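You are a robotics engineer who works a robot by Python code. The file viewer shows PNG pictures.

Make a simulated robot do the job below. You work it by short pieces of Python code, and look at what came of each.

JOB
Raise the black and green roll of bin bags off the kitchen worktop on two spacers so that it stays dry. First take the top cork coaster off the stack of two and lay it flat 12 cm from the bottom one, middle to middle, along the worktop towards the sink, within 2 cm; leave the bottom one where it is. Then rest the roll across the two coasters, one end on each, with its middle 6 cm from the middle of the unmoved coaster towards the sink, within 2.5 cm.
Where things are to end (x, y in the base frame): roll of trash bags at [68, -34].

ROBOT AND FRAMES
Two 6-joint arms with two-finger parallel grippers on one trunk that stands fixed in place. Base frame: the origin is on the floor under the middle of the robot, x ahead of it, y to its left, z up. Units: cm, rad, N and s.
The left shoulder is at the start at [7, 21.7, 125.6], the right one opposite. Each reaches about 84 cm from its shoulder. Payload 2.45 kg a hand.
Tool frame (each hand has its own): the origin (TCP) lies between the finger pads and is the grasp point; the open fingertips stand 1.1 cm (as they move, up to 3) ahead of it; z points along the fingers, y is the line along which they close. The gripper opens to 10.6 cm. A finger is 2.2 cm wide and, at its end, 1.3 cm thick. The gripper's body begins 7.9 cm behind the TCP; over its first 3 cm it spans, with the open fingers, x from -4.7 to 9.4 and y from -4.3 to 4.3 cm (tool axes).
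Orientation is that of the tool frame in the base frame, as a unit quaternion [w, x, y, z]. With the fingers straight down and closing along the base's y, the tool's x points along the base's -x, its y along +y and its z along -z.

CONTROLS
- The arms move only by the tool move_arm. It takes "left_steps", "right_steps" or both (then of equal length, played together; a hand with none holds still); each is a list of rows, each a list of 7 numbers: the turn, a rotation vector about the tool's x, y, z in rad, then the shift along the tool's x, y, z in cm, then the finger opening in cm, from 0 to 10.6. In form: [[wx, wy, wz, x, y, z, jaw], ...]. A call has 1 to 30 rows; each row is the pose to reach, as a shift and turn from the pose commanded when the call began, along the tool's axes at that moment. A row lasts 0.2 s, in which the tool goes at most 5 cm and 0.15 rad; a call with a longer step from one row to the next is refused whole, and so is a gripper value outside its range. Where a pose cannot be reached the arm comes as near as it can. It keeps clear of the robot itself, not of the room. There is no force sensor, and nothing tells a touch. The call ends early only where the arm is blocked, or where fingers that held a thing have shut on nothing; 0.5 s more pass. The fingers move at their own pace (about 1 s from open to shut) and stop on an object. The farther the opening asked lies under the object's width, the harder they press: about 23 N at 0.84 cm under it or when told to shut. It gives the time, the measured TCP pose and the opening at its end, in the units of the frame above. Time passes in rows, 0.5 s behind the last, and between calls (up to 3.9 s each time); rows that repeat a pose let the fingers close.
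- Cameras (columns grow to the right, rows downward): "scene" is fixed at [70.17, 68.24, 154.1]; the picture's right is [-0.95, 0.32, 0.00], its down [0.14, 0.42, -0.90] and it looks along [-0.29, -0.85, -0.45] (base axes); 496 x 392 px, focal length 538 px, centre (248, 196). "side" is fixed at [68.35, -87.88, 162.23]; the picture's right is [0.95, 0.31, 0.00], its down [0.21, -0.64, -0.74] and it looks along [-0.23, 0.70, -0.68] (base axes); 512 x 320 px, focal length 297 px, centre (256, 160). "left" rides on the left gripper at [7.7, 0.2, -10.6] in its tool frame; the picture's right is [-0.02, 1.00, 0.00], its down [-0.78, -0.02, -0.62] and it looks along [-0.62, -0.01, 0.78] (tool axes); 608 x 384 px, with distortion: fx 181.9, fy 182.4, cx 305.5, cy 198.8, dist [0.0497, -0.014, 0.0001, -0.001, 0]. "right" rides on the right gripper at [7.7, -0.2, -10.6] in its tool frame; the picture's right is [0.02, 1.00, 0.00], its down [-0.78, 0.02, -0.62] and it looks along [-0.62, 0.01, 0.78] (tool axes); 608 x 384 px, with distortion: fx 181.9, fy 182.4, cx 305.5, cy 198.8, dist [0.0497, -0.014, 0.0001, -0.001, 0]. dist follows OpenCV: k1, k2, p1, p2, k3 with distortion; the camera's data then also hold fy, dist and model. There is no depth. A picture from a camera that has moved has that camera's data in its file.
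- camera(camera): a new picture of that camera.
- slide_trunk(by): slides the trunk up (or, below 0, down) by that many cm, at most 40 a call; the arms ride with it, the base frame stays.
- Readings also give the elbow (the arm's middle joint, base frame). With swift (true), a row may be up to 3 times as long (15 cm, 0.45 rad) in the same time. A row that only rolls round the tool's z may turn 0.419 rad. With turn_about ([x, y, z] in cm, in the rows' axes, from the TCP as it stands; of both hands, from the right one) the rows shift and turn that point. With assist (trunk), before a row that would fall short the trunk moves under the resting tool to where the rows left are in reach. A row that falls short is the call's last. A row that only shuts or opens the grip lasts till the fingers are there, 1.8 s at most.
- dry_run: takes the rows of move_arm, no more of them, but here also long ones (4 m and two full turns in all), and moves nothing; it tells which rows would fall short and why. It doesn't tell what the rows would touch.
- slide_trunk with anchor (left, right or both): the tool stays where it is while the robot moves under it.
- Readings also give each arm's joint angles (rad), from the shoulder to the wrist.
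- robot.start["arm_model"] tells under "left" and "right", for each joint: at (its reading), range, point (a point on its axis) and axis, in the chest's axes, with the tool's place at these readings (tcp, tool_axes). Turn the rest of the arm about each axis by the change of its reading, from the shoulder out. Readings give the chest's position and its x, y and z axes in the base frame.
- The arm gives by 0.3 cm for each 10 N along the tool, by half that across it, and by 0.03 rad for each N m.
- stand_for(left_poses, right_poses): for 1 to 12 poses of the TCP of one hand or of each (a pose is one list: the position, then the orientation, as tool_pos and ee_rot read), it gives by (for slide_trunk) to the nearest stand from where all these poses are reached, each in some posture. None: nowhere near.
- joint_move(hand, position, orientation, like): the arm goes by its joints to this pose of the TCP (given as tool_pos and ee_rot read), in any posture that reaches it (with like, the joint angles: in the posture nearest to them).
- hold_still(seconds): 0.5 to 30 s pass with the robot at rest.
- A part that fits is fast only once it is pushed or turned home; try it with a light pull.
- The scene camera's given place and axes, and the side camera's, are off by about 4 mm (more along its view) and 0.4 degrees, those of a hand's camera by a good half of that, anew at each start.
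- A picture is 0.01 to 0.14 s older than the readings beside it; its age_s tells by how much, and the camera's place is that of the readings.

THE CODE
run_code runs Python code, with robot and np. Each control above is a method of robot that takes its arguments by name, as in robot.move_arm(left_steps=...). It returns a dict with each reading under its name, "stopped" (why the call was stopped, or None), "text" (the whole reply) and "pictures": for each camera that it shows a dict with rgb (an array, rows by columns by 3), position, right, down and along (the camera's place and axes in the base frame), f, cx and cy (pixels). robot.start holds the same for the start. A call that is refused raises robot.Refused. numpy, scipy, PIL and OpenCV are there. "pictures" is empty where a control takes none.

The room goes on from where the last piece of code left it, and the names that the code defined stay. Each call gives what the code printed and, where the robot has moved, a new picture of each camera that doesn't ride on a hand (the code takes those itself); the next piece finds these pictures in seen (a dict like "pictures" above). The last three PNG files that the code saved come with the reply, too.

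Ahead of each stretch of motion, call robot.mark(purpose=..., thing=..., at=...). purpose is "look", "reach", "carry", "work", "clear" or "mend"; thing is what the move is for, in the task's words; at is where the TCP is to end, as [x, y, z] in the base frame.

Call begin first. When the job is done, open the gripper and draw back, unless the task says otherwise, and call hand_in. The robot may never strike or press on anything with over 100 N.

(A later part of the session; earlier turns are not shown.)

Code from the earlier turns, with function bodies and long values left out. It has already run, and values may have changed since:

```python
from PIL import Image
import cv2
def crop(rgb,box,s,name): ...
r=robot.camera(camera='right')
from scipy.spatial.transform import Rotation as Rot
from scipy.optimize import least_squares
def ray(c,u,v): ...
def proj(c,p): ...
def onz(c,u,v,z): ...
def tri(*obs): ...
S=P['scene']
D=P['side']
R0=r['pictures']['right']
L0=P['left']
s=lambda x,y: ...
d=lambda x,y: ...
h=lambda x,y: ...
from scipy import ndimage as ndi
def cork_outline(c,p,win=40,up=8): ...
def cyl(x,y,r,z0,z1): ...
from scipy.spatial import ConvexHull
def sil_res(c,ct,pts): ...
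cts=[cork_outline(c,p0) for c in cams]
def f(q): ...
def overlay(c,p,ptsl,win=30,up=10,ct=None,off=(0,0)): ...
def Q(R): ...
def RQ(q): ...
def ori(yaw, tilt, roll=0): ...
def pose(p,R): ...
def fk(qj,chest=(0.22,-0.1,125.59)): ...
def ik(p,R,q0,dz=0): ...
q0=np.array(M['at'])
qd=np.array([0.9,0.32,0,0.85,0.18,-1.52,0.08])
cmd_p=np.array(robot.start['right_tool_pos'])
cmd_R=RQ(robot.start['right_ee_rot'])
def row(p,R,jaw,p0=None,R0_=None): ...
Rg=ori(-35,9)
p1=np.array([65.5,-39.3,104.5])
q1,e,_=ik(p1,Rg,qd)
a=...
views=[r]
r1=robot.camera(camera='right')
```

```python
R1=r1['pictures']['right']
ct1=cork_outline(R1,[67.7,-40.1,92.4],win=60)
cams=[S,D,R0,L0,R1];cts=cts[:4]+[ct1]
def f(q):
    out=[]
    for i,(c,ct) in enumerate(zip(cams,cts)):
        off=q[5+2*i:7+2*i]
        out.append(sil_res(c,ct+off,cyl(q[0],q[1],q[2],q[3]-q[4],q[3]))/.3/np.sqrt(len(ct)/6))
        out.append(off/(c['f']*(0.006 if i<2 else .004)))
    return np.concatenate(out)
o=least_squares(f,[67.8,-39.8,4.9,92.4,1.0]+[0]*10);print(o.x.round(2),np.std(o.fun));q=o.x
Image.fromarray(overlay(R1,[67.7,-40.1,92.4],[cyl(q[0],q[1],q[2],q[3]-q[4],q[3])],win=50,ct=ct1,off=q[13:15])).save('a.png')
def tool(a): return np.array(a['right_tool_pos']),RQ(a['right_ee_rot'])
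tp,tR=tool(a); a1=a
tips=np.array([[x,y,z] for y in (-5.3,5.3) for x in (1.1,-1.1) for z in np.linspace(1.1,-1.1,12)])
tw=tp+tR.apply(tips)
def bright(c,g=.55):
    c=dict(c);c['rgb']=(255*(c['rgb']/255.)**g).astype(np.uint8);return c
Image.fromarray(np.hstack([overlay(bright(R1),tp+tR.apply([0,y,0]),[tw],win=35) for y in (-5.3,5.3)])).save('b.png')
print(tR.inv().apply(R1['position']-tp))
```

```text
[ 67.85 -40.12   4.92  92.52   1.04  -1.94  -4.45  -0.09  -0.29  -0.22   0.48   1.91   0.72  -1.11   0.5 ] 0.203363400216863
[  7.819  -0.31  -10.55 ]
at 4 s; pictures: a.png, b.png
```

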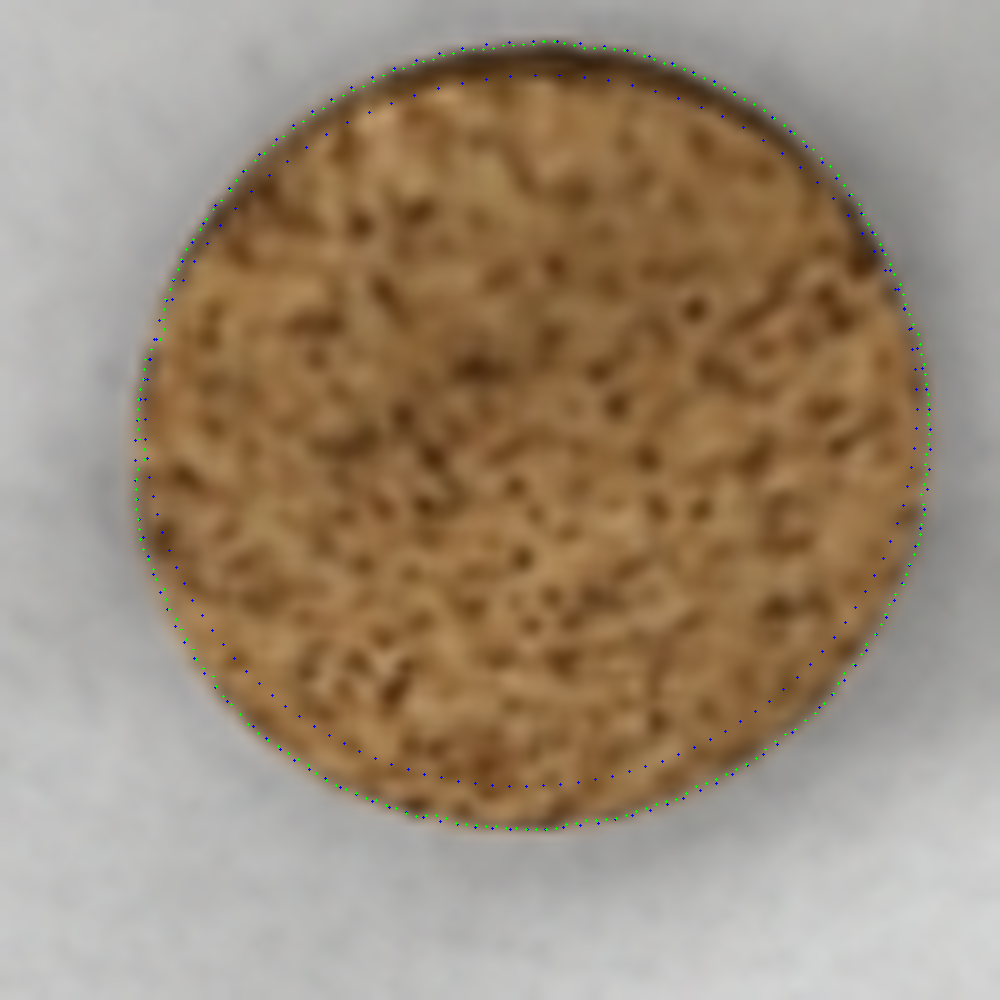

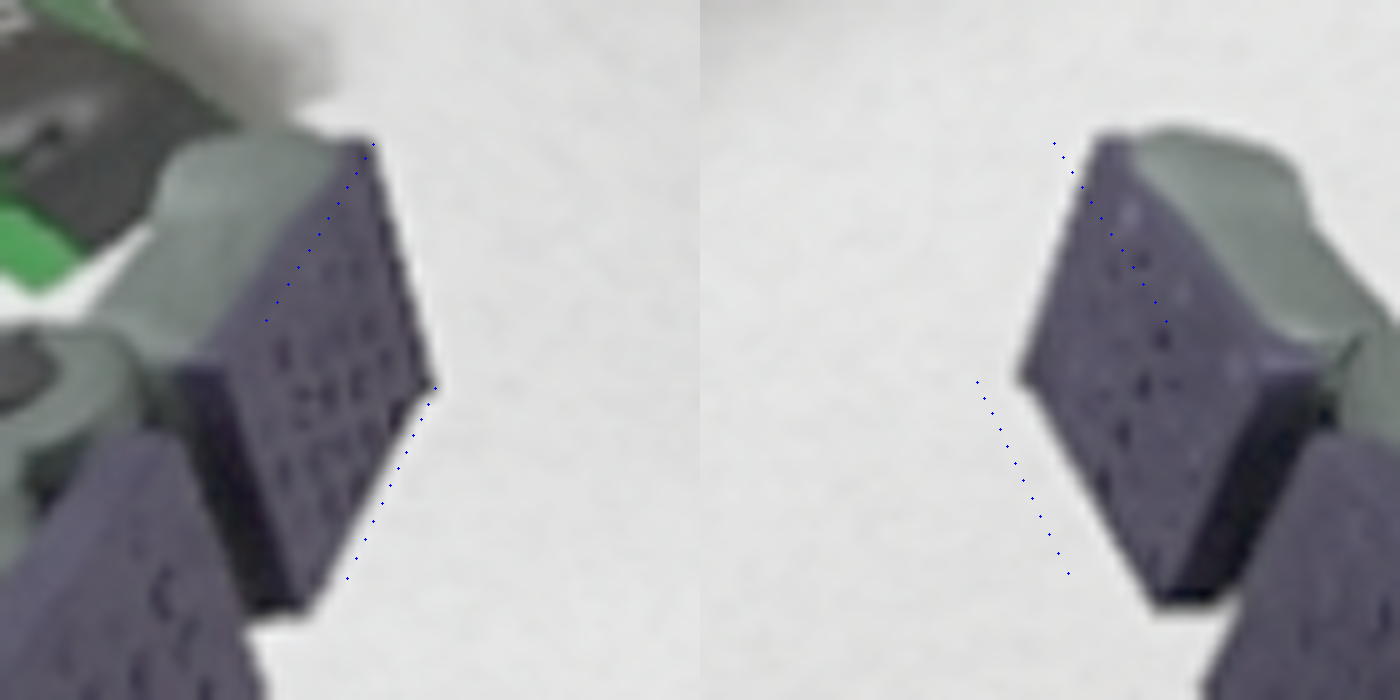

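```python
sp,sR=tool(robot.start)
camT=sR.inv().apply(R0['position']-sp);print(camT)
def camRot(c): return Rot.from_matrix(np.stack([c['right'],c['down'],c['along']],1))
camR=sR.inv()*camRot(R0);print(camR.as_matrix().T)
def org(c,p,win): u,v=proj(c,p)[0]; return np.array([int(max(u-win,0)),int(max(v-win,0))])
oL=org(R1,tp+tR.apply([0,-5.3,0]),35);oR=org(R1,tp+tR.apply([0,5.3,0]),35)
fpx=np.array([oL+np.array(x)/10-.5 for x in ((371,137),(438,388),(218,368),(308,616))]+[oR+np.array(x)/10-.5 for x in ((400,134),(317,380),(568,372),(457,608))]);print(fpx)
def adj(c,e):
    c=dict(c);Rc=camRot(c);c['position']=c['position']+Rc.apply(e[:3]);m=(Rc*Rot.from_rotvec(e[3:])).as_matrix()
    c['right'],c['down'],c['along']=m.T;return c
CT=dict(R0);CT['position']=camT;CT['right'],CT['down'],CT['along']=camR.as_matrix().T
def fpts(g,w,z,L): return np.array([[x,y,zz] for y in (-g/2,g/2) for zz in (z,z-L) for x in (w/2,-w/2)])
hv=[(R0,cts[2]),(R1,ct1)]
def solve(hv):
    n=len(hv)
    def f(q):
        C=cyl(q[0],q[1],q[2],q[3]-q[4],q[3]);eS,eD,eL,eR=q[5:29].reshape(4,6);g,w,z,L=q[29:33];ev=q[33:].reshape(n,6)
        out=[]
        for c,ct in [(adj(S,eS),cts[0]),(adj(D,eD),cts[1]),(adj(L0,eL),cts[3])]+[(adj(adj(c,eR),e),ct) for (c,ct),e in zip(hv,ev)]:
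            out.append(sil_res(c,ct,C)/.3/np.sqrt(len(ct)/8))
        s1=np.array([.3,.3,.5,.005,.005,.005])
        out+=[eS/s1,eD/s1,eL/s1/.6,eR/s1/.6,(ev/[.05,.05,.05,.002,.002,.002]).ravel(),[(g-10.59)/.08,(w-2.2)/.05,(z-1.1)/.05]]
        out.append((proj(adj(CT,eR),fpts(g,w,z,L))-fpx).ravel()/.5)
        return np.concatenate(out)
    o=least_squares(f,[67.8,-40,4.9,92.4,1.0]+[0]*24+[10.6,2.2,1.1,2.7]+[0]*6*n,x_scale='jac')
    sd=np.sqrt(np.diag(np.linalg.inv(o.jac.T@o.jac)))
    print('stack',o.x[:5],sd[:5]);print(o.x[5:29].reshape(4,6));print(o.x[29:33],'cost',o.cost, o.fun[-16:]*.5)
    return o.x
X=solve(hv)
```

```text
[  7.661  -0.136 -10.554]
[[ 0.02   1.    -0.003]
 [-0.783  0.014 -0.622]
 [-0.622  0.014  0.783]]
[[234.6 169.2]
 [241.3 194.3]
 [219.3 192.3]
 [228.3 217.1]
 [385.5 171.9]
 [377.2 196.5]
 [402.3 195.7]
 [391.2 219.3]]
stack [ 67.885 -40.449   4.952  91.974   0.982] [0.102 0.084 0.031 0.168 0.061]
[[-0.093 -0.167  0.124  0.004 -0.003  0.002]
 [-0.029  0.175  0.11  -0.004 -0.001  0.001]
 [ 0.063 -0.015  0.245  0.     0.003  0.   ]
 [-0.356 -0.08   0.304  0.001 -0.001 -0.002]]
[10.685  2.117  1.083  2.69 ] cost 28.092358312469077 [-0.44   0.058 -0.913 -0.742  0.724 -0.189  0.514  1.073  0.415  0.005  0.602 -0.78  -0.545 -0.719 -0.623  1.136]
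at 4 s; pictures: none, as the robot has not moved
```

```python
cmd_p=p1.copy();cmd_R=Rg
from scipy.spatial.transform import Slerp
def ease(n): t=np.arange(1,n+1)/n; return t*t*(3-2*t)
def line(p,R,n,j0,j1=None):
    j1=j0 if j1 is None else j1
    sl=Slerp([0,1],Rot.concatenate([cmd_R,R]))
    return [(cmd_p+(np.array(p)-cmd_p)*t,sl(t),j0+(j1-j0)*t) for t in ease(n)]
def go(path,dry=False):
    global cmd_p,cmd_R
    rows=[row(*w) for w in path]
    if dry:
        a=robot.dry_run(right_steps=rows);print(a['text']);return a
    a=robot.move_arm(right_steps=rows)
    cmd_p=np.array(path[-1][0],float);cmd_R=path[-1][1]
    p,R=tool(a)
    print('stopped',a['stopped'],'pos',p,'cmd',cmd_p,'rot err',(R*cmd_R.inv()).as_rotvec(),'gap',a['right_finger_gap'],a['right_joint angles'],a['chest position'])
    if a['stopped']: print(a['text'])
    return a
def snap():
    c=robot.camera(camera='right')['pictures']['right']
    R=camRot(c)*camR.inv();c['tp']=c['position']-R.apply(camT);c['tR']=R;return c
path=line([67.7,-40.32,94.6],Rg,7,10.6)
go(path,True)
a2=go(path)
R2=snap();print(R2['tp'])
crop(R2['rgb'],(184,70,424,260),5,'a.png')
S2=robot.camera(camera='scene')['pictures']['scene'];D2=robot.camera(camera='side')['pictures']['side']
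eS,eD,eL,eR=X[5:29].reshape(4,6)
tp,tR=tool(a2);tw=tp+tR.apply(tips);C=cyl(X[0],X[1],X[2],X[3]-X[4],X[3])
Image.fromarray(np.hstack([overlay(adj(S2,eS),tp,[tw,C[::2]],win=38),overlay(adj(D2,eD),tp,[tw,C[::2]],win=38)])).save('b.png')
```

```text
every row is in reach
stopped None pos [ 67.78 -40.31  94.59] cmd [ 67.7  -40.32  94.6 ] rot err [ 0.004  0.003 -0.   ] gap 10.58 [1.072, 0.297, 0.0, 0.627, 0.087, -1.567, 0.367] [0.27, 0.1, 125.65]
[ 67.689 -40.416  94.671]
at 6 s; pictures: scene, side, a.png, b.png
```

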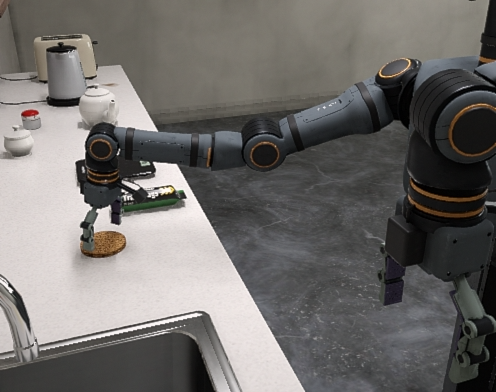

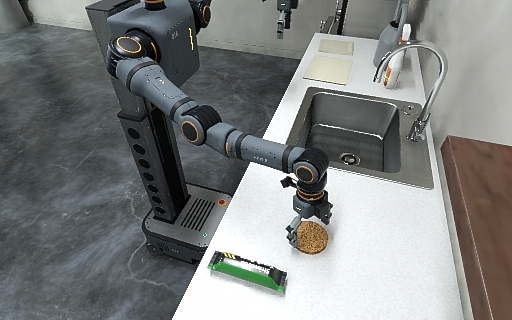

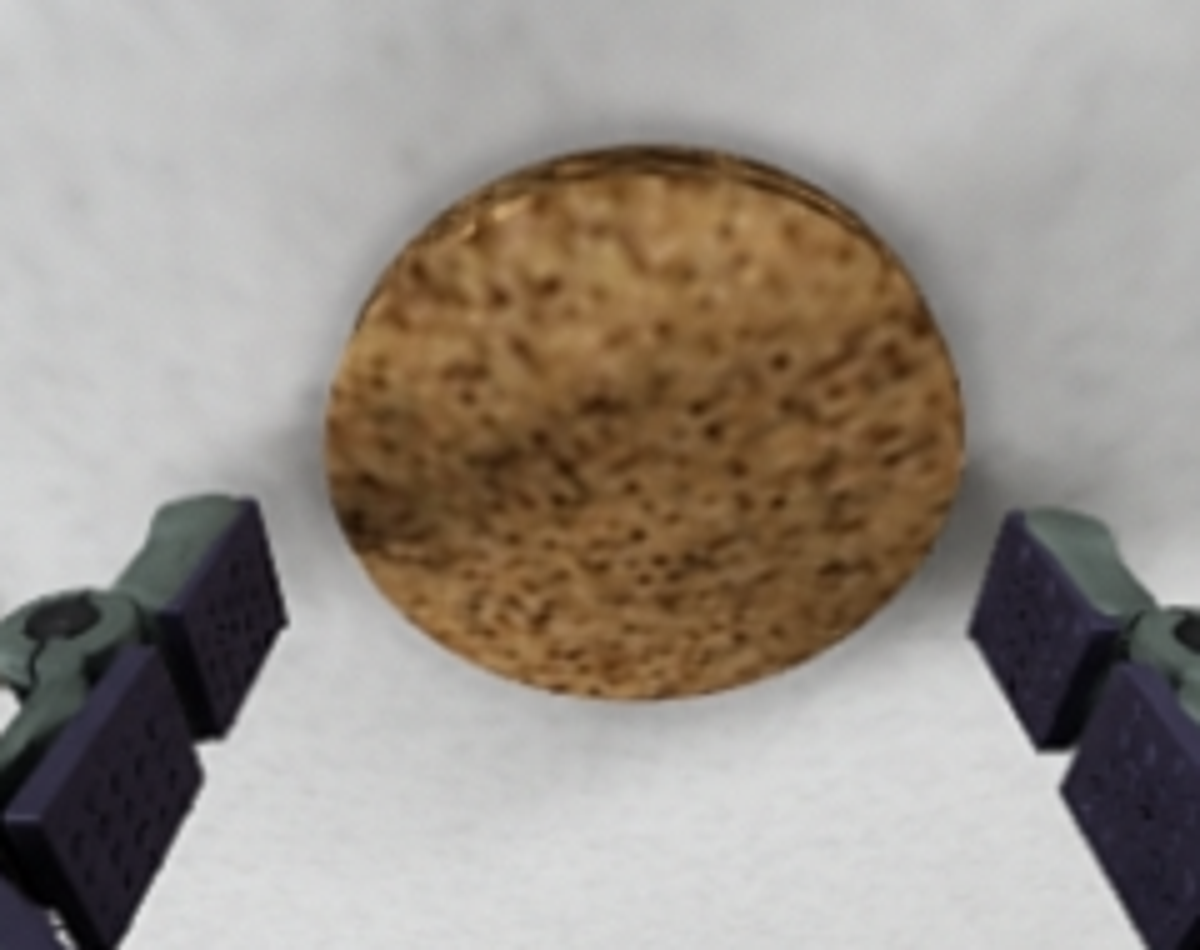

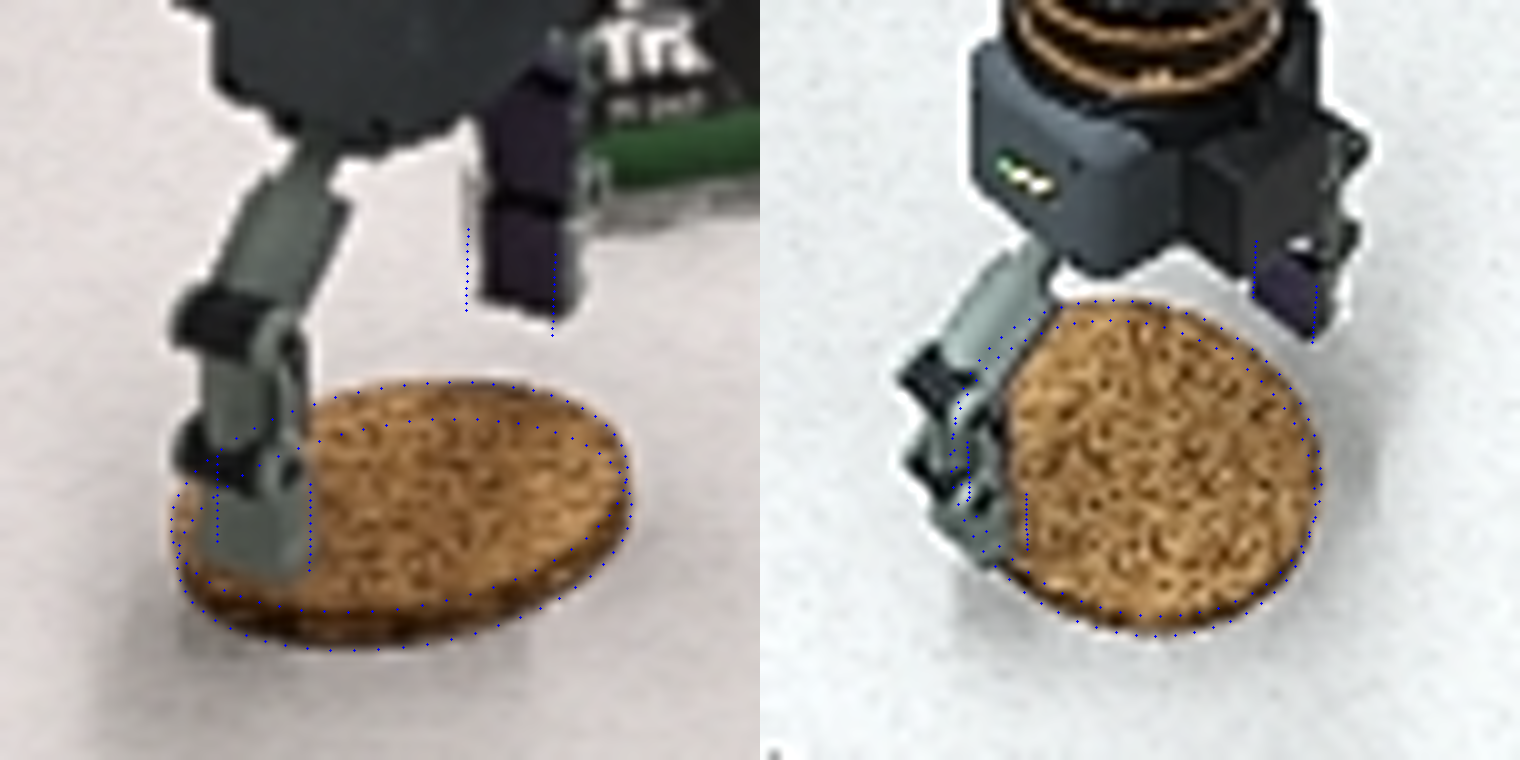

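```python
def cork_outline2(c,p,rad,ths=None):
    # radial edge search round the projected outline
    H=proj(c,cyl(p[0],p[1],rad,p[2]-1,p[2]));hull=H[ConvexHull(H).vertices];cen=hull.mean(0)
    b=c['rgb'][...,2].astype(float);out=[]
    for pt in hull:
        n=(pt-cen)/np.linalg.norm(pt-cen);ts=np.arange(-7,7,.1);xy=pt+ts[:,None]*n
        v=ndi.map_coordinates(b,[xy[:,1],xy[:,0]],order=3);g=np.gradient(ndi.gaussian_filter1d(v,4));out.append(xy[g.argmax()])
    return np.array(out)
ct2=cork_outline2(adj(R2,eR),[X[0],X[1],X[3]],X[2])
ct1b=cork_outline2(adj(R1,eR),[X[0],X[1],X[3]],X[2])
ct0b=cork_outline2(adj(R0,eR),[X[0],X[1],X[3]],X[2])
cts[0]=cork_outline2(adj(S,eS),[X[0],X[1],X[3]],X[2]);cts[1]=cork_outline2(adj(D,eD),[X[0],X[1],X[3]],X[2]);cts[3]=cork_outline2(adj(L0,eL),[X[0],X[1],X[3]],X[2])
print(tR.inv().apply(R2['position']-tp))
camT=np.array([7.7,-0.2,-10.57]);CT['position']=camT
R2['tp']=R2['position']-R2['tR'].apply(camT)
oS=org(adj(S2,eS),tp,38);oD=org(adj(D2,eD),tp,38)
pxS=oS+np.array([(558,323),(478,298)])/10-.5; pxD=oD+np.array([(493,298),(553,341)])/10-.5
hv=[(R0,ct0b),(R1,ct1b),(R2,ct2)]
def solve(hv,sg=.08,sz=.05):
    n=len(hv)
    def f(q):
        C=cyl(q[0],q[1],q[2],q[3]-q[4],q[3]);eS,eD,eL,eR=q[5:29].reshape(4,6);g,w,z,L=q[29:33];ev=q[33:].reshape(n,6)
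        out=[]
        for c,ct in [(adj(S,eS),cts[0]),(adj(D,eD),cts[1]),(adj(L0,eL),cts[3])]+[(adj(adj(c,eR),e),ct) for (c,ct),e in zip(hv,ev)]:
            out.append(sil_res(c,ct,C)/.25/np.sqrt(len(ct)/10))
        s1=np.array([.3,.3,.5,.005,.005,.005])
        out+=[eS/s1,eD/s1,eL/s1/.6,eR/s1/.6,(ev/[.05,.05,.05,.002,.002,.002]).ravel(),[(g-10.59)/sg,(w-2.2)/.1,(z-1.1)/sz,(L-2.7)]]
        F=fpts(g,w,z,L);Fw=R2['tp']+R2['tR'].apply(F)
        out.append((proj(adj(CT,eR),F)-fpx)[[0,1,4,5]].ravel()/.4)
        out.append((proj(adj(S,eS),Fw[[0,1]])-pxS).ravel()/.4)
        out.append((proj(adj(D,eD),Fw[[4,5]])-pxD).ravel()/.4)
        return np.concatenate(out)
    o=least_squares(f,[67.8,-40,4.9,92.4,1.0]+[0]*24+[10.6,2.2,1.1,2.7]+[0]*6*n,x_scale='jac')
    sd=np.sqrt(np.diag(np.linalg.inv(o.jac.T@o.jac)))
    print('stack',o.x[:5],sd[:5]);print(o.x[5:29].reshape(4,6));print(o.x[29:33],'cost',o.cost, o.fun[-16:]*.4)
    print('top centre in tool',R2['tR'].inv().apply(o.x[[0,1,3]]-R2['tp']))
    return o.x
X=solve(hv);X2=solve(hv,.4)
```

```text
[  7.672  -0.235 -10.63 ]
stack [ 67.962 -40.379   4.954  91.995   0.993] [0.043 0.047 0.018 0.08  0.039]
[[-0.088 -0.163  0.228  0.003 -0.004  0.001]
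 [ 0.002  0.18   0.05  -0.004 -0.    -0.001]
 [ 0.115 -0.005  0.266  0.     0.004  0.   ]
 [-0.316 -0.096  0.299  0.    -0.    -0.001]]
[10.636  2.192  1.081  2.7  ] cost 67.5282520473511 [ 0.086  0.149 -0.235  0.086  0.035 -0.061  0.012 -0.127 -0.02   0.24  -0.608  0.201 -0.381 -0.036 -0.455  0.188]
top centre in tool [0.247 0.129 2.66 ]
stack [ 67.949 -40.367   4.959  92.012   0.989] [0.046 0.049 0.019 0.083 0.04 ]
[[-0.08  -0.166  0.2    0.004 -0.004  0.001]
 [-0.005  0.167  0.011 -0.004 -0.    -0.001]
 [ 0.123 -0.006  0.252  0.     0.004  0.   ]
 [-0.319 -0.093  0.252  0.    -0.    -0.001]]
[10.68   2.198  1.084  2.7  ] cost 67.21603001170713 [ 0.044  0.153 -0.279  0.072  0.067 -0.054  0.046 -0.139 -0.016  0.263 -0.626  0.218 -0.327  0.005 -0.385  0.236]
top centre in tool [0.262 0.131 2.64 ]
at 6 s; pictures: none, as the robot has not moved
```

```python
pg=cmd_p+cmd_R.apply([-0.05,0.13,1.48])
robot.mark(purpose='reach',thing='top cork coaster',at=[float(x) for x in pg])
a3=go(line(pg,Rg,3,10.6))
R3=snap();print(R3['tp'])
crop(R3['rgb'],(184,70,424,260),5,'a.png')
eS,eD,eL,eR=X[5:29].reshape(4,6)
ct3=cork_outline2(adj(R3,eR),[X[0],X[1],X[3]],X[2])
res=sil_res(adj(R3,eR),ct3,cyl(X[0],X[1],X[2],X[3]-X[4],X[3]));print(res.round(1))
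ct3=ct3[abs(res)<2.5]
hv.append((R3,ct3));X=solve(hv)
e3=X[-6:];print(e3)
def rel(c,ct):
    cc=adj(c,X[23:29])
    o=least_squares(lambda q:sil_res(cc,ct,cyl(q[0],q[1],X[2],q[2]-X[4],q[2])),X[[0,1,3]],loss='soft_l1',f_scale=.3)
    return o.x,c['tR'].inv().apply(o.x-c['tp'])
print(rel(R2,ct2),rel(R3,ct3))
S3=robot.camera(camera='scene')['pictures']['scene'];D3=robot.camera(camera='side')['pictures']['side']
Image.fromarray(np.hstack([overlay(adj(S3,eS),tp,[],win=38),overlay(adj(D3,eD),tp,[],win=38)])).save('b.png')
```

```text
stopped None pos [ 67.88 -40.41  93.02] cmd [ 68.005 -40.375  93.146] rot err [ 0.004  0.003 -0.   ] gap 10.58 [1.089, 0.291, 0.0, 0.548, 0.082, -1.508, 0.363] [0.28, 0.11, 125.65]
[ 67.898 -40.385  93.109]
[-0.8 -0.5 -0.7  0.1 -0.1  0.   0.   0.2  0.4  0.8  0.7  0.9  1.   1.3  1.5  1.6  1.7  1.9  1.9  2.1  2.1  2.5  2.4  2.2  2.9  2.8  3.1  2.9  2.7
  3.   2.9  2.9  2.9  3.   3.2  3.   3.1  2.9  2.7  2.6  2.6  2.6  2.6  2.6  2.5  2.3  1.9  2.   1.8  3.3  4.7  2.2  2.2  1.6  2.2  1.9  1.   0.7
  0.4  0.3  0.1 -0.2 -0.2 -0.4 -0.4 -0.5 -0.6 -0.6 -0.5 -0.6 -0.7 -0.6 -0.6 -0.7 -0.8 -0.8 -0.8 -0.8 -0.8 -1.  -1.1 -0.8 -0.8 -0.9 -0.8 -0.8 -1.4
 -1.3 -1.1 -1.3 -1.1 -1.1 -1.2 -1.3 -1.1 -1.2 -1.2 -1.5 -1.6 -1.5 -1.5 -1.7 -1.4 -1.6 -1.6 -1.6 -1.6 -1.4 -1.6 -1.7 -1.7 -1.6 -1.5 -1.2 -0.5 -3.4
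 -2.8 -4.6  6.  -2.4 -1.1 -0.6]
stack [ 67.956 -40.334   4.954  91.982   0.988] [0.041 0.041 0.017 0.075 0.035]
[[-0.078 -0.153  0.21   0.003 -0.004  0.   ]
 [ 0.008  0.176  0.109 -0.004 -0.    -0.001]
 [ 0.121 -0.008  0.279  0.     0.004  0.   ]
 [-0.33  -0.093  0.316  0.     0.001 -0.   ]]
[10.625  2.189  1.08   2.7  ] cost 77.98419969897736 [ 0.09   0.132 -0.243  0.078  0.064 -0.082  0.033 -0.153 -0.073  0.137 -0.647  0.098 -0.392  0.065 -0.468  0.285]
top centre in tool [0.28  0.163 2.667]
[-0.05   0.05   0.049 -0.001 -0.001 -0.   ]
(array([ 67.997, -40.344,  92.034]), array([0.232, 0.178, 2.622])) (array([ 67.92 , -40.232,  91.959]), array([0.244, 0.143, 1.126]))
at 7 s; pictures: scene, side, a.png, b.png
```

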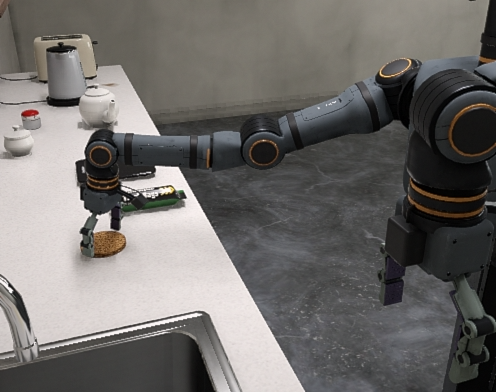

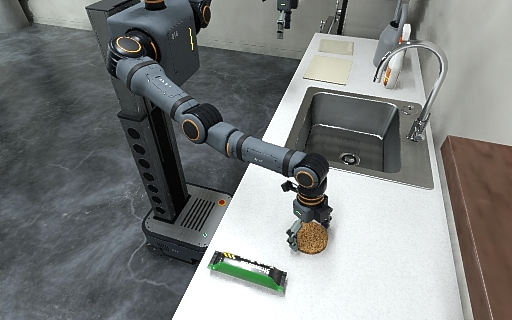

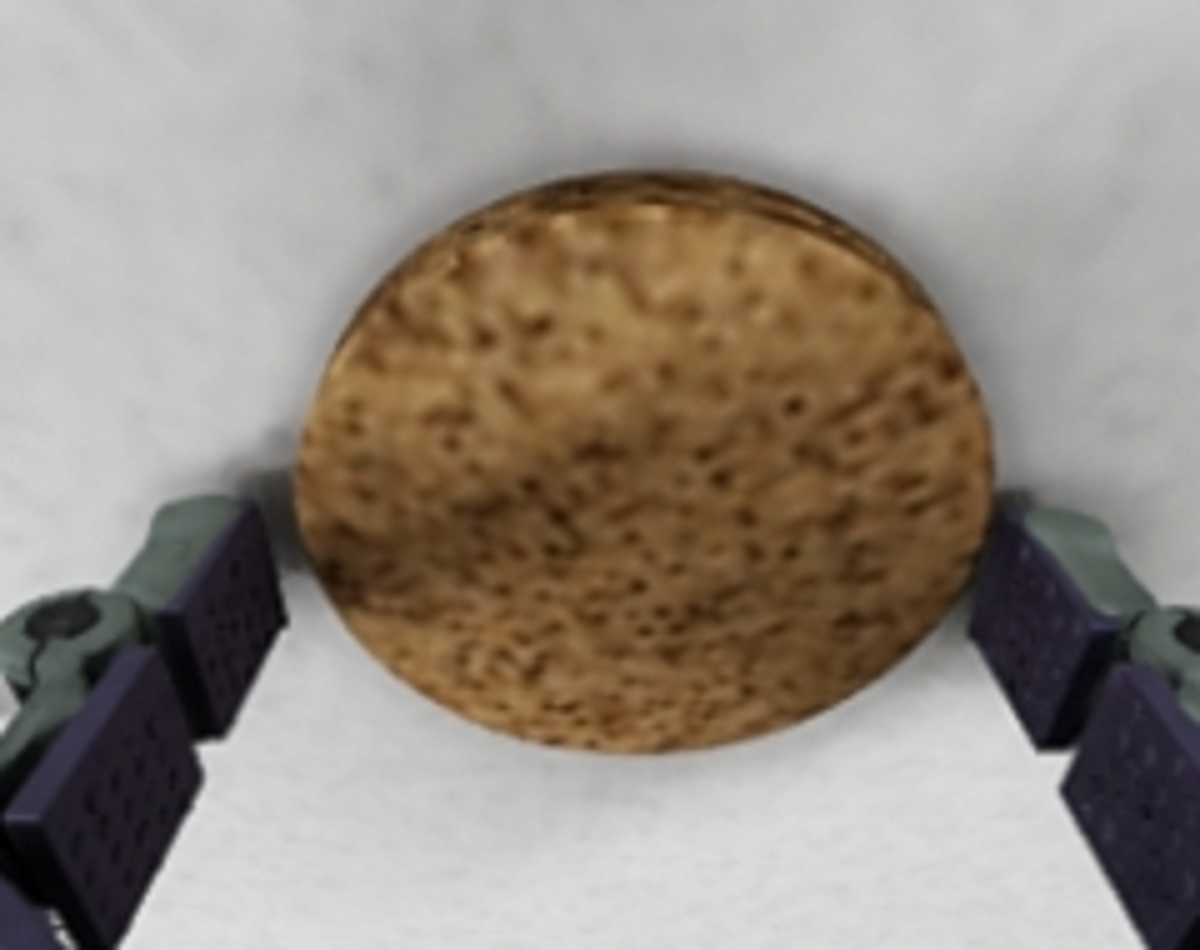

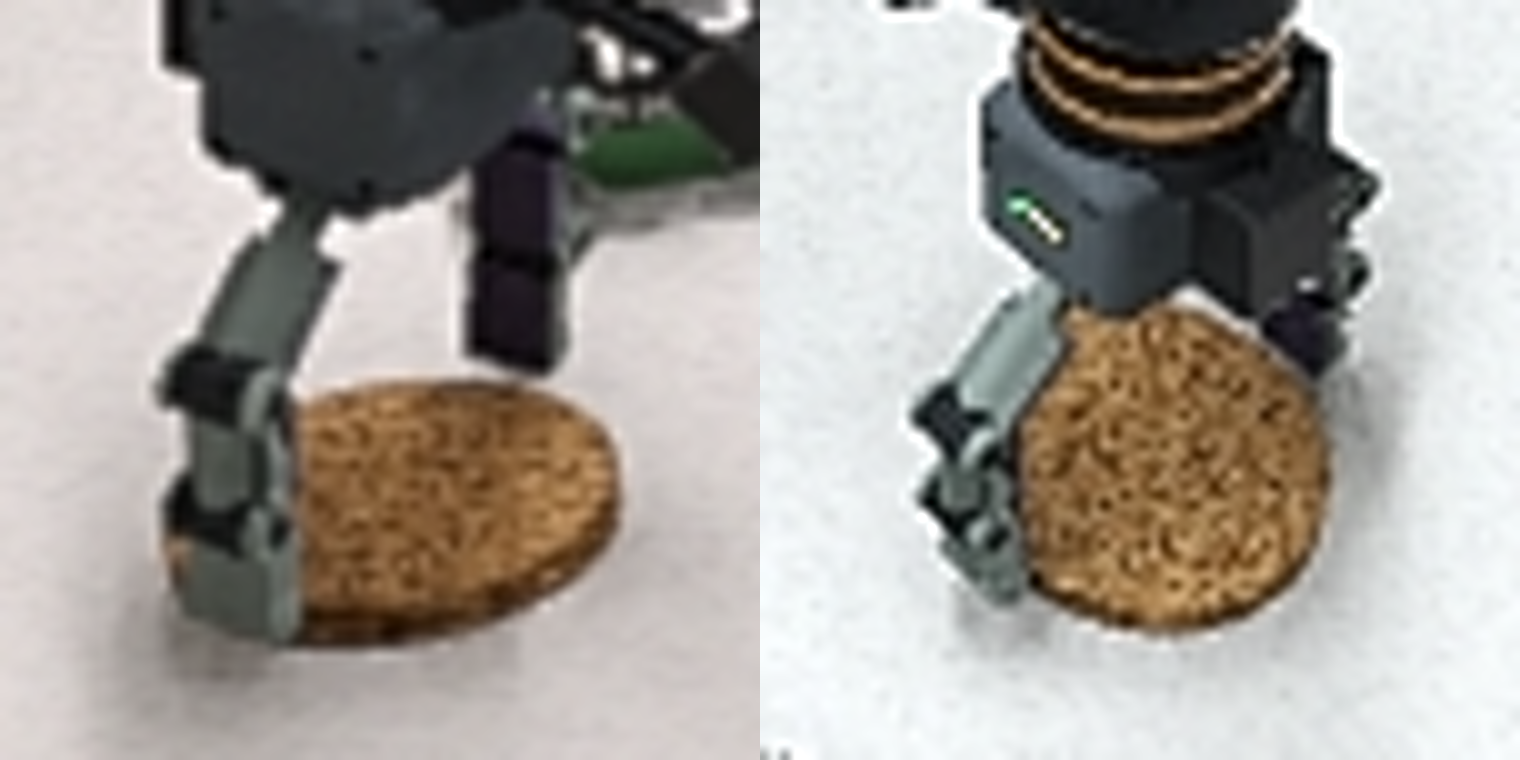

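```python
a4=go([(cmd_p,cmd_R,9.4)])
R4=snap();print(R4['tp'])
crop(R4['rgb'],(184,70,424,260),5,'a.png')
def zoom(c,o,w=70,up=10): return cv2.resize(c['rgb'][o[1]:o[1]+w,o[0]:o[0]+w],None,fx=up,fy=up,interpolation=cv2.INTER_CUBIC)
Image.fromarray(np.hstack([zoom(bright(R4),(210,145)),zoom(bright(R4),(340,145))])).save('b.png')
S4=robot.camera(camera='scene')['pictures']['scene'];D4=robot.camera(camera='side')['pictures']['side']
Image.fromarray(np.hstack([overlay(adj(S4,eS),tp,[],win=38),overlay(adj(D4,eD),tp,[],win=38)])).save('c.png')
```

```text
stopped None pos [ 67.83 -40.42  93.02] cmd [ 68.005 -40.375  93.146] rot err [ 0.002  0.003 -0.002] gap 10.03 [1.087, 0.291, 0.0, 0.55, 0.082, -1.51, 0.363] [0.27, 0.11, 125.65]
[ 67.85  -40.393  93.121]
at 9 s; pictures: scene, side, a.png, b.png, c.png
```

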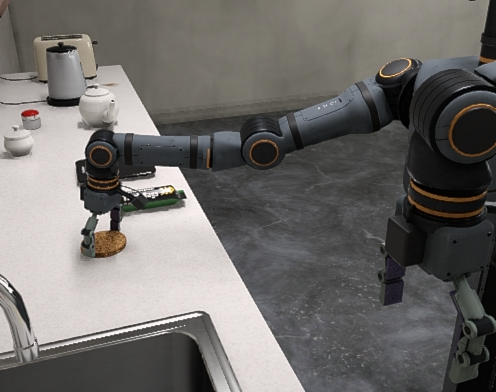

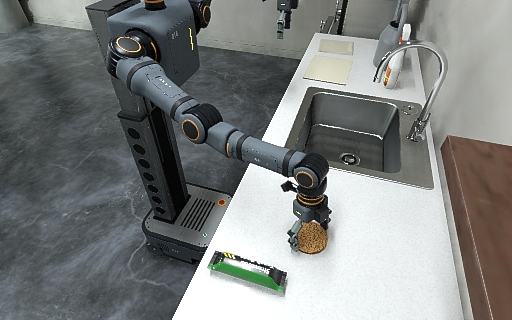

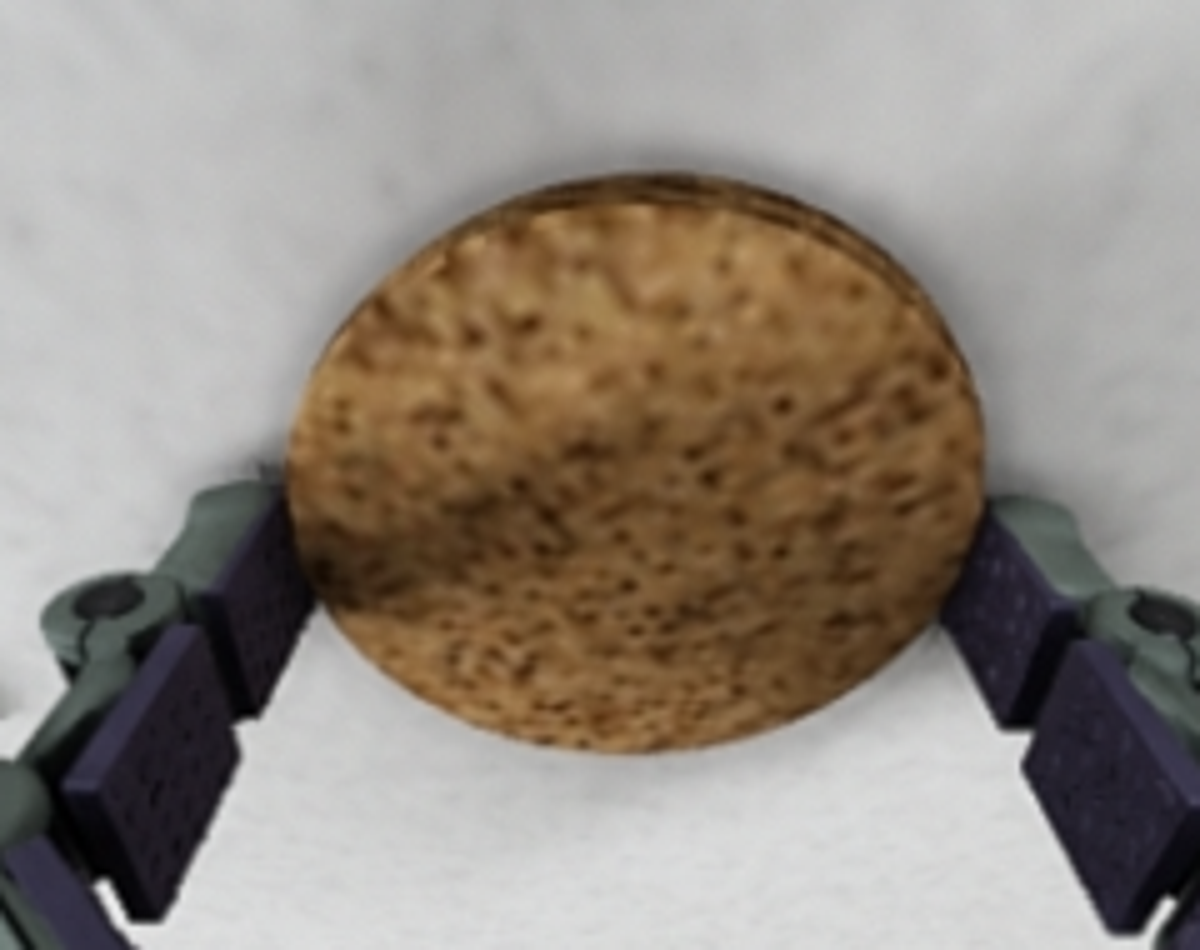

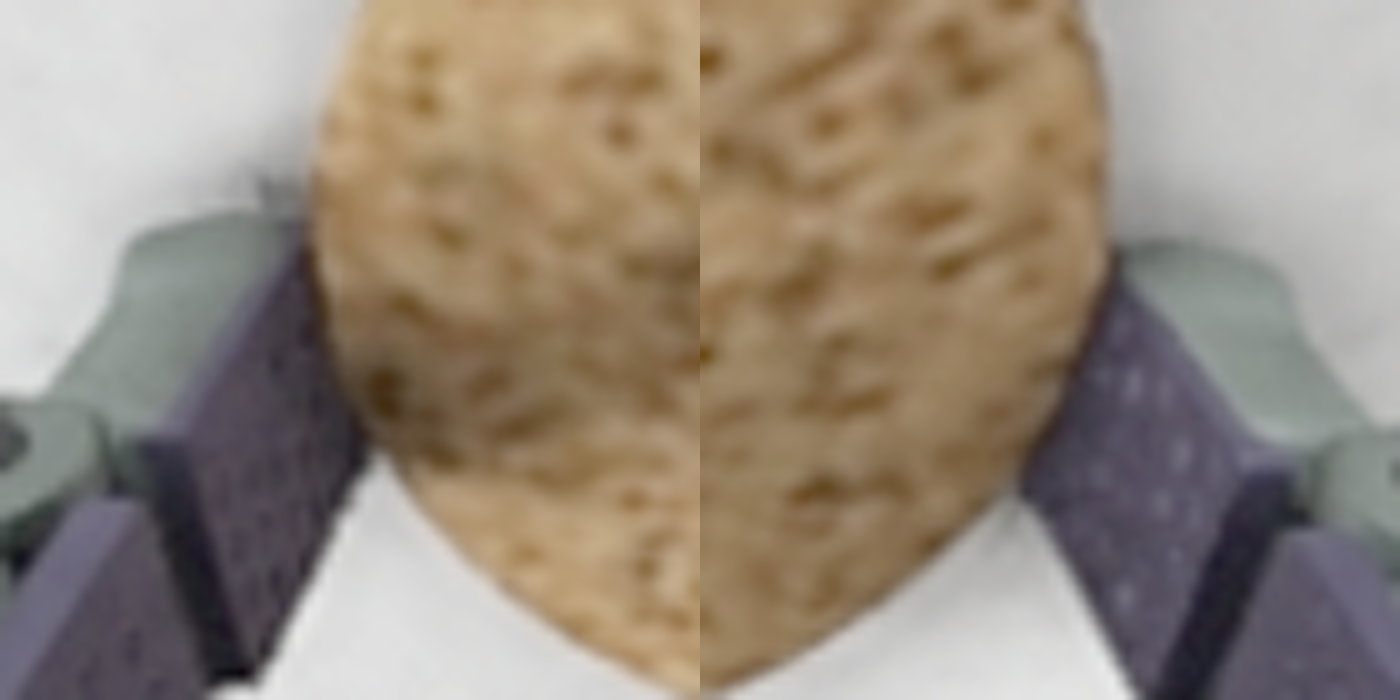

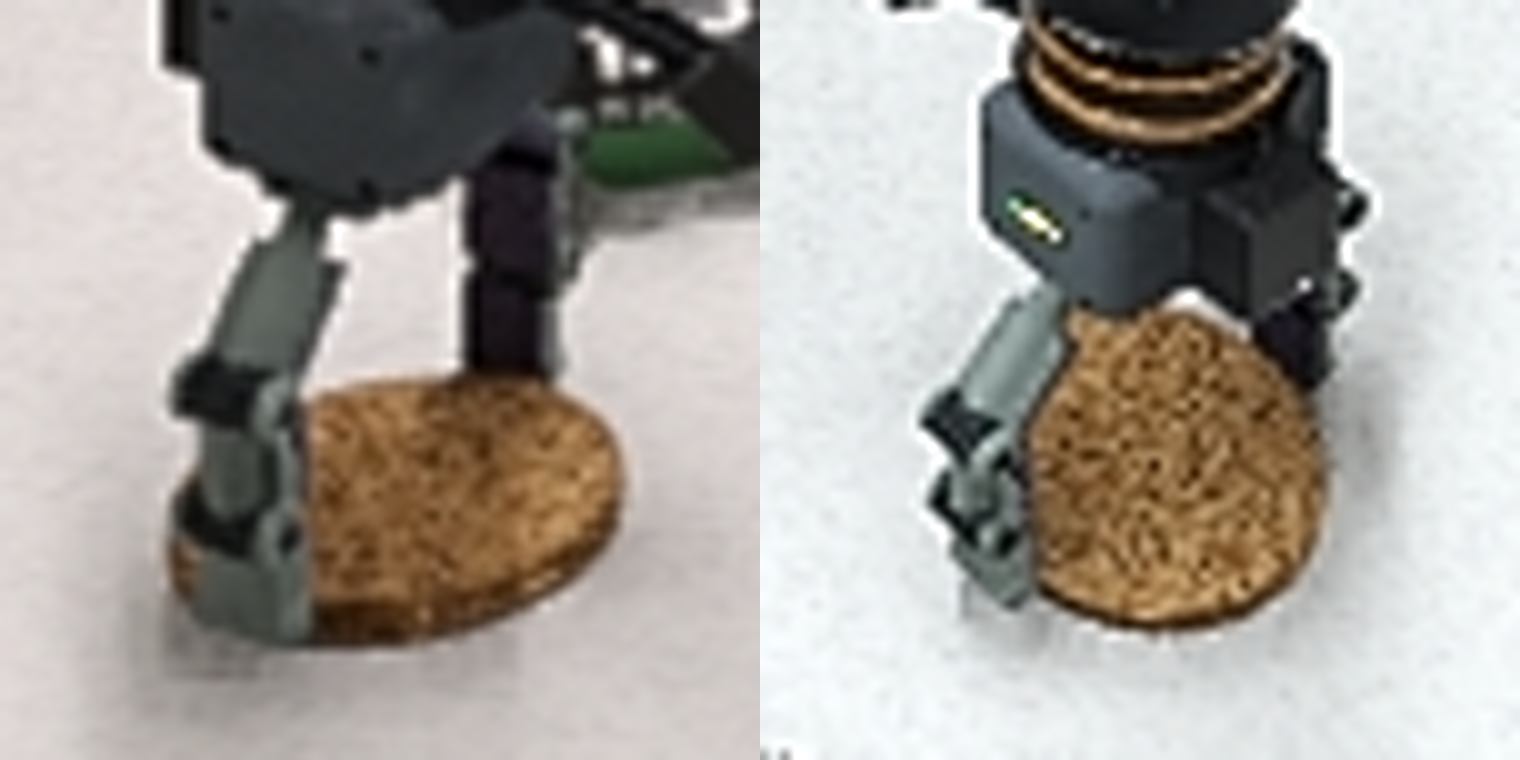

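```python
pplace=pg+[0.0,12.05,-0.5]
robot.mark(purpose='carry',thing='top cork coaster',at=[float(x) for x in pplace])
path=[(pg+np.array(dd),Rg,9.4) for dd in ([0,0,.3],[0,0,1.1],[0,.2,2.1],[0,.9,2.8],[0,1.6,3.0])]
a5=go(path)
R5=snap();crop(R5['rgb'],(154,30,454,260),4,'a.png')
S5=robot.camera(camera='scene')['pictures']['scene'];crop(S5['rgb'],(60,190,160,290),8,'b.png')
```

```text
stopped None pos [ 67.98 -38.81  96.16] cmd [ 68.005 -38.775  96.146] rot err [ 0.004  0.001 -0.   ] gap 10.03 [1.068, 0.274, 0.0, 0.686, 0.075, -1.625, 0.389] [0.28, 0.13, 125.65]
at 11 s; pictures: scene, side, a.png, b.png
```

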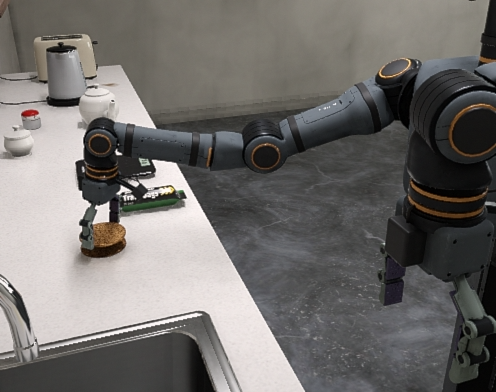

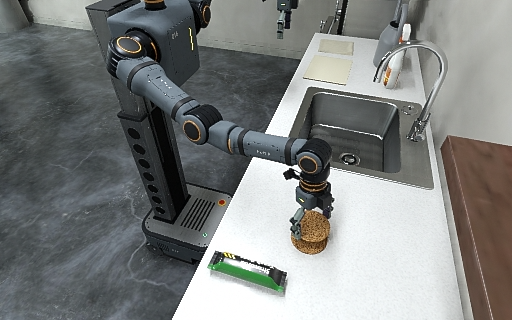

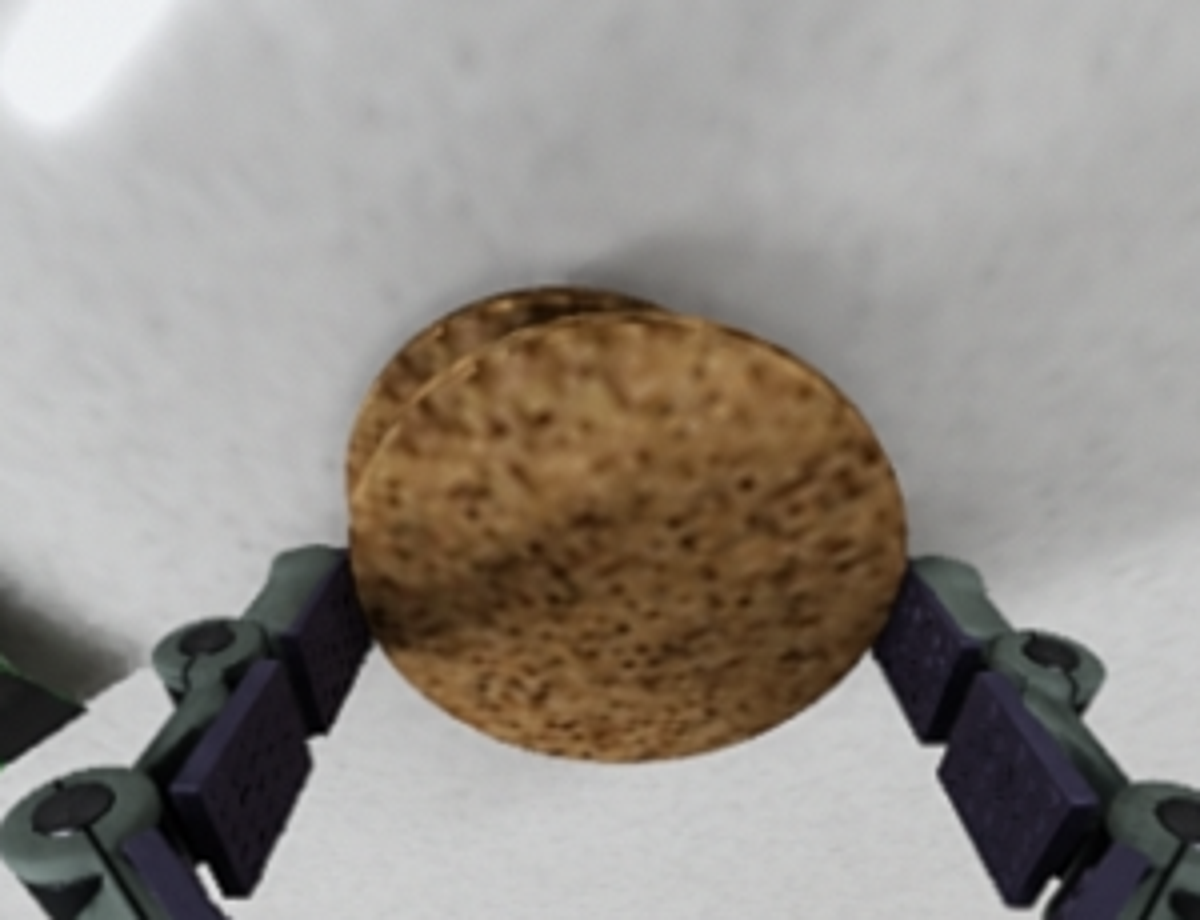

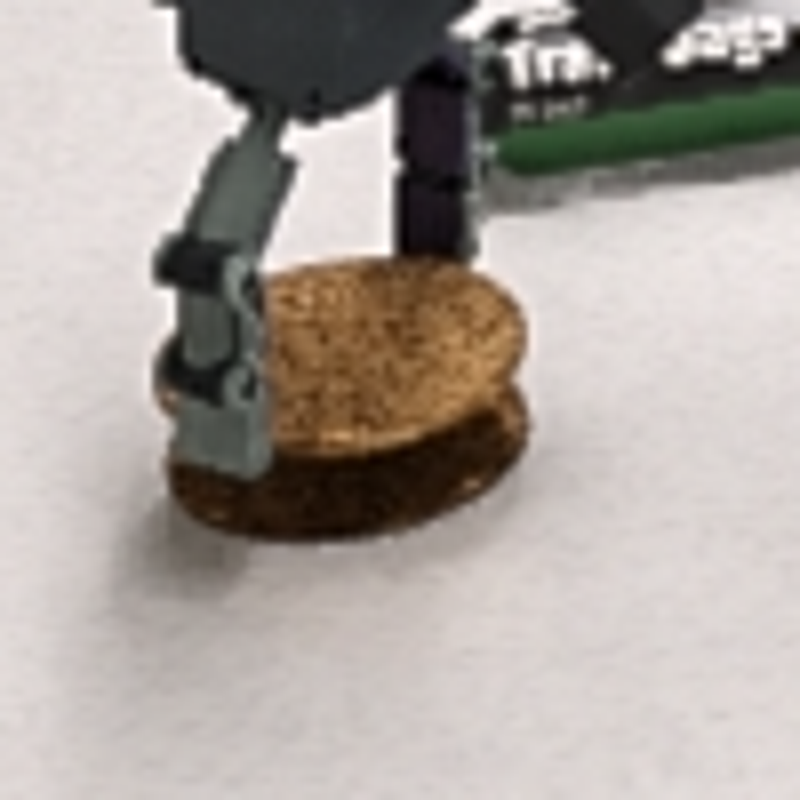

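```python
from scipy.interpolate import PchipInterpolator as PC, CubicSpline
path=[(pg+np.array(dd),Rg,9.4) for dd in ([0,2.4,3],[0,4.2,3],[0,6.5,2.9],[0,8.8,2.6],[-.03,10.6,2.1],[-.05,11.6,1.4],[-.05,12.0,.6],[-.05,12.05,0],[-.05,12.05,-.38],[-.05,12.05,-.54])]
go(path,True)
a6=go(path)
R6=snap();print(R6['tp']);crop(R6['rgb'],(124,50,424,280),4,'a.png')
S5=robot.camera(camera='scene')['pictures']['scene'];crop(S5['rgb'],(60,210,160,310),8,'b.png')
```

```text
every row is in reach
stopped stopped in row 9 (right hand): the held thing left the tool; the commanded pose is now the measured one pos [ 67.88 -28.3   93.28] cmd [ 67.955 -28.325  92.606] rot err [-0.007  0.008 -0.001] gap 9.42 [0.96, 0.086, 0.0, 0.822, -0.04, -1.653, 0.539] [0.27, 0.01, 125.48]
time: 13.3
left_tool_pos: [40.19, 33.84, 118.69]
left_ee_rot: [-0.001, 0.0, 1.0, 0.0]
left_finger_gap: 10.61
left_joint angles: [0.03, 2.429, 0.0, 2.019, 2.386, -1.264, 0.302]
left_elbow: [9.41, 41.08, 148.29]
right_tool_pos: [67.88, -28.3, 93.28]
right_ee_rot: [0.072, 0.3, 0.951, -0.028]
right_finger_gap: 9.42
right_joint angles: [0.96, 0.086, 0.0, 0.822, -0.04, -1.653, 0.539]
right_elbow: [32.98, -23.89, 110.95]
right joints allow a turn about the tool's z of: [2.443, -3.491]
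trunk travel left (down, up): [-72.9, 21.1]
chest position: [0.27, 0.01, 125.48]
chest axes: [[1.0, 0.0, -0.0024], [0.0, 1.0, -0.001], [0.0024, 0.001, 1.0]]
stopped in row 9 (right hand): the held thing left the tool; the commanded pose is now the measured one
[ 67.858 -28.364  93.317]
at 13 s; pictures: scene, side, a.png, b.png
```

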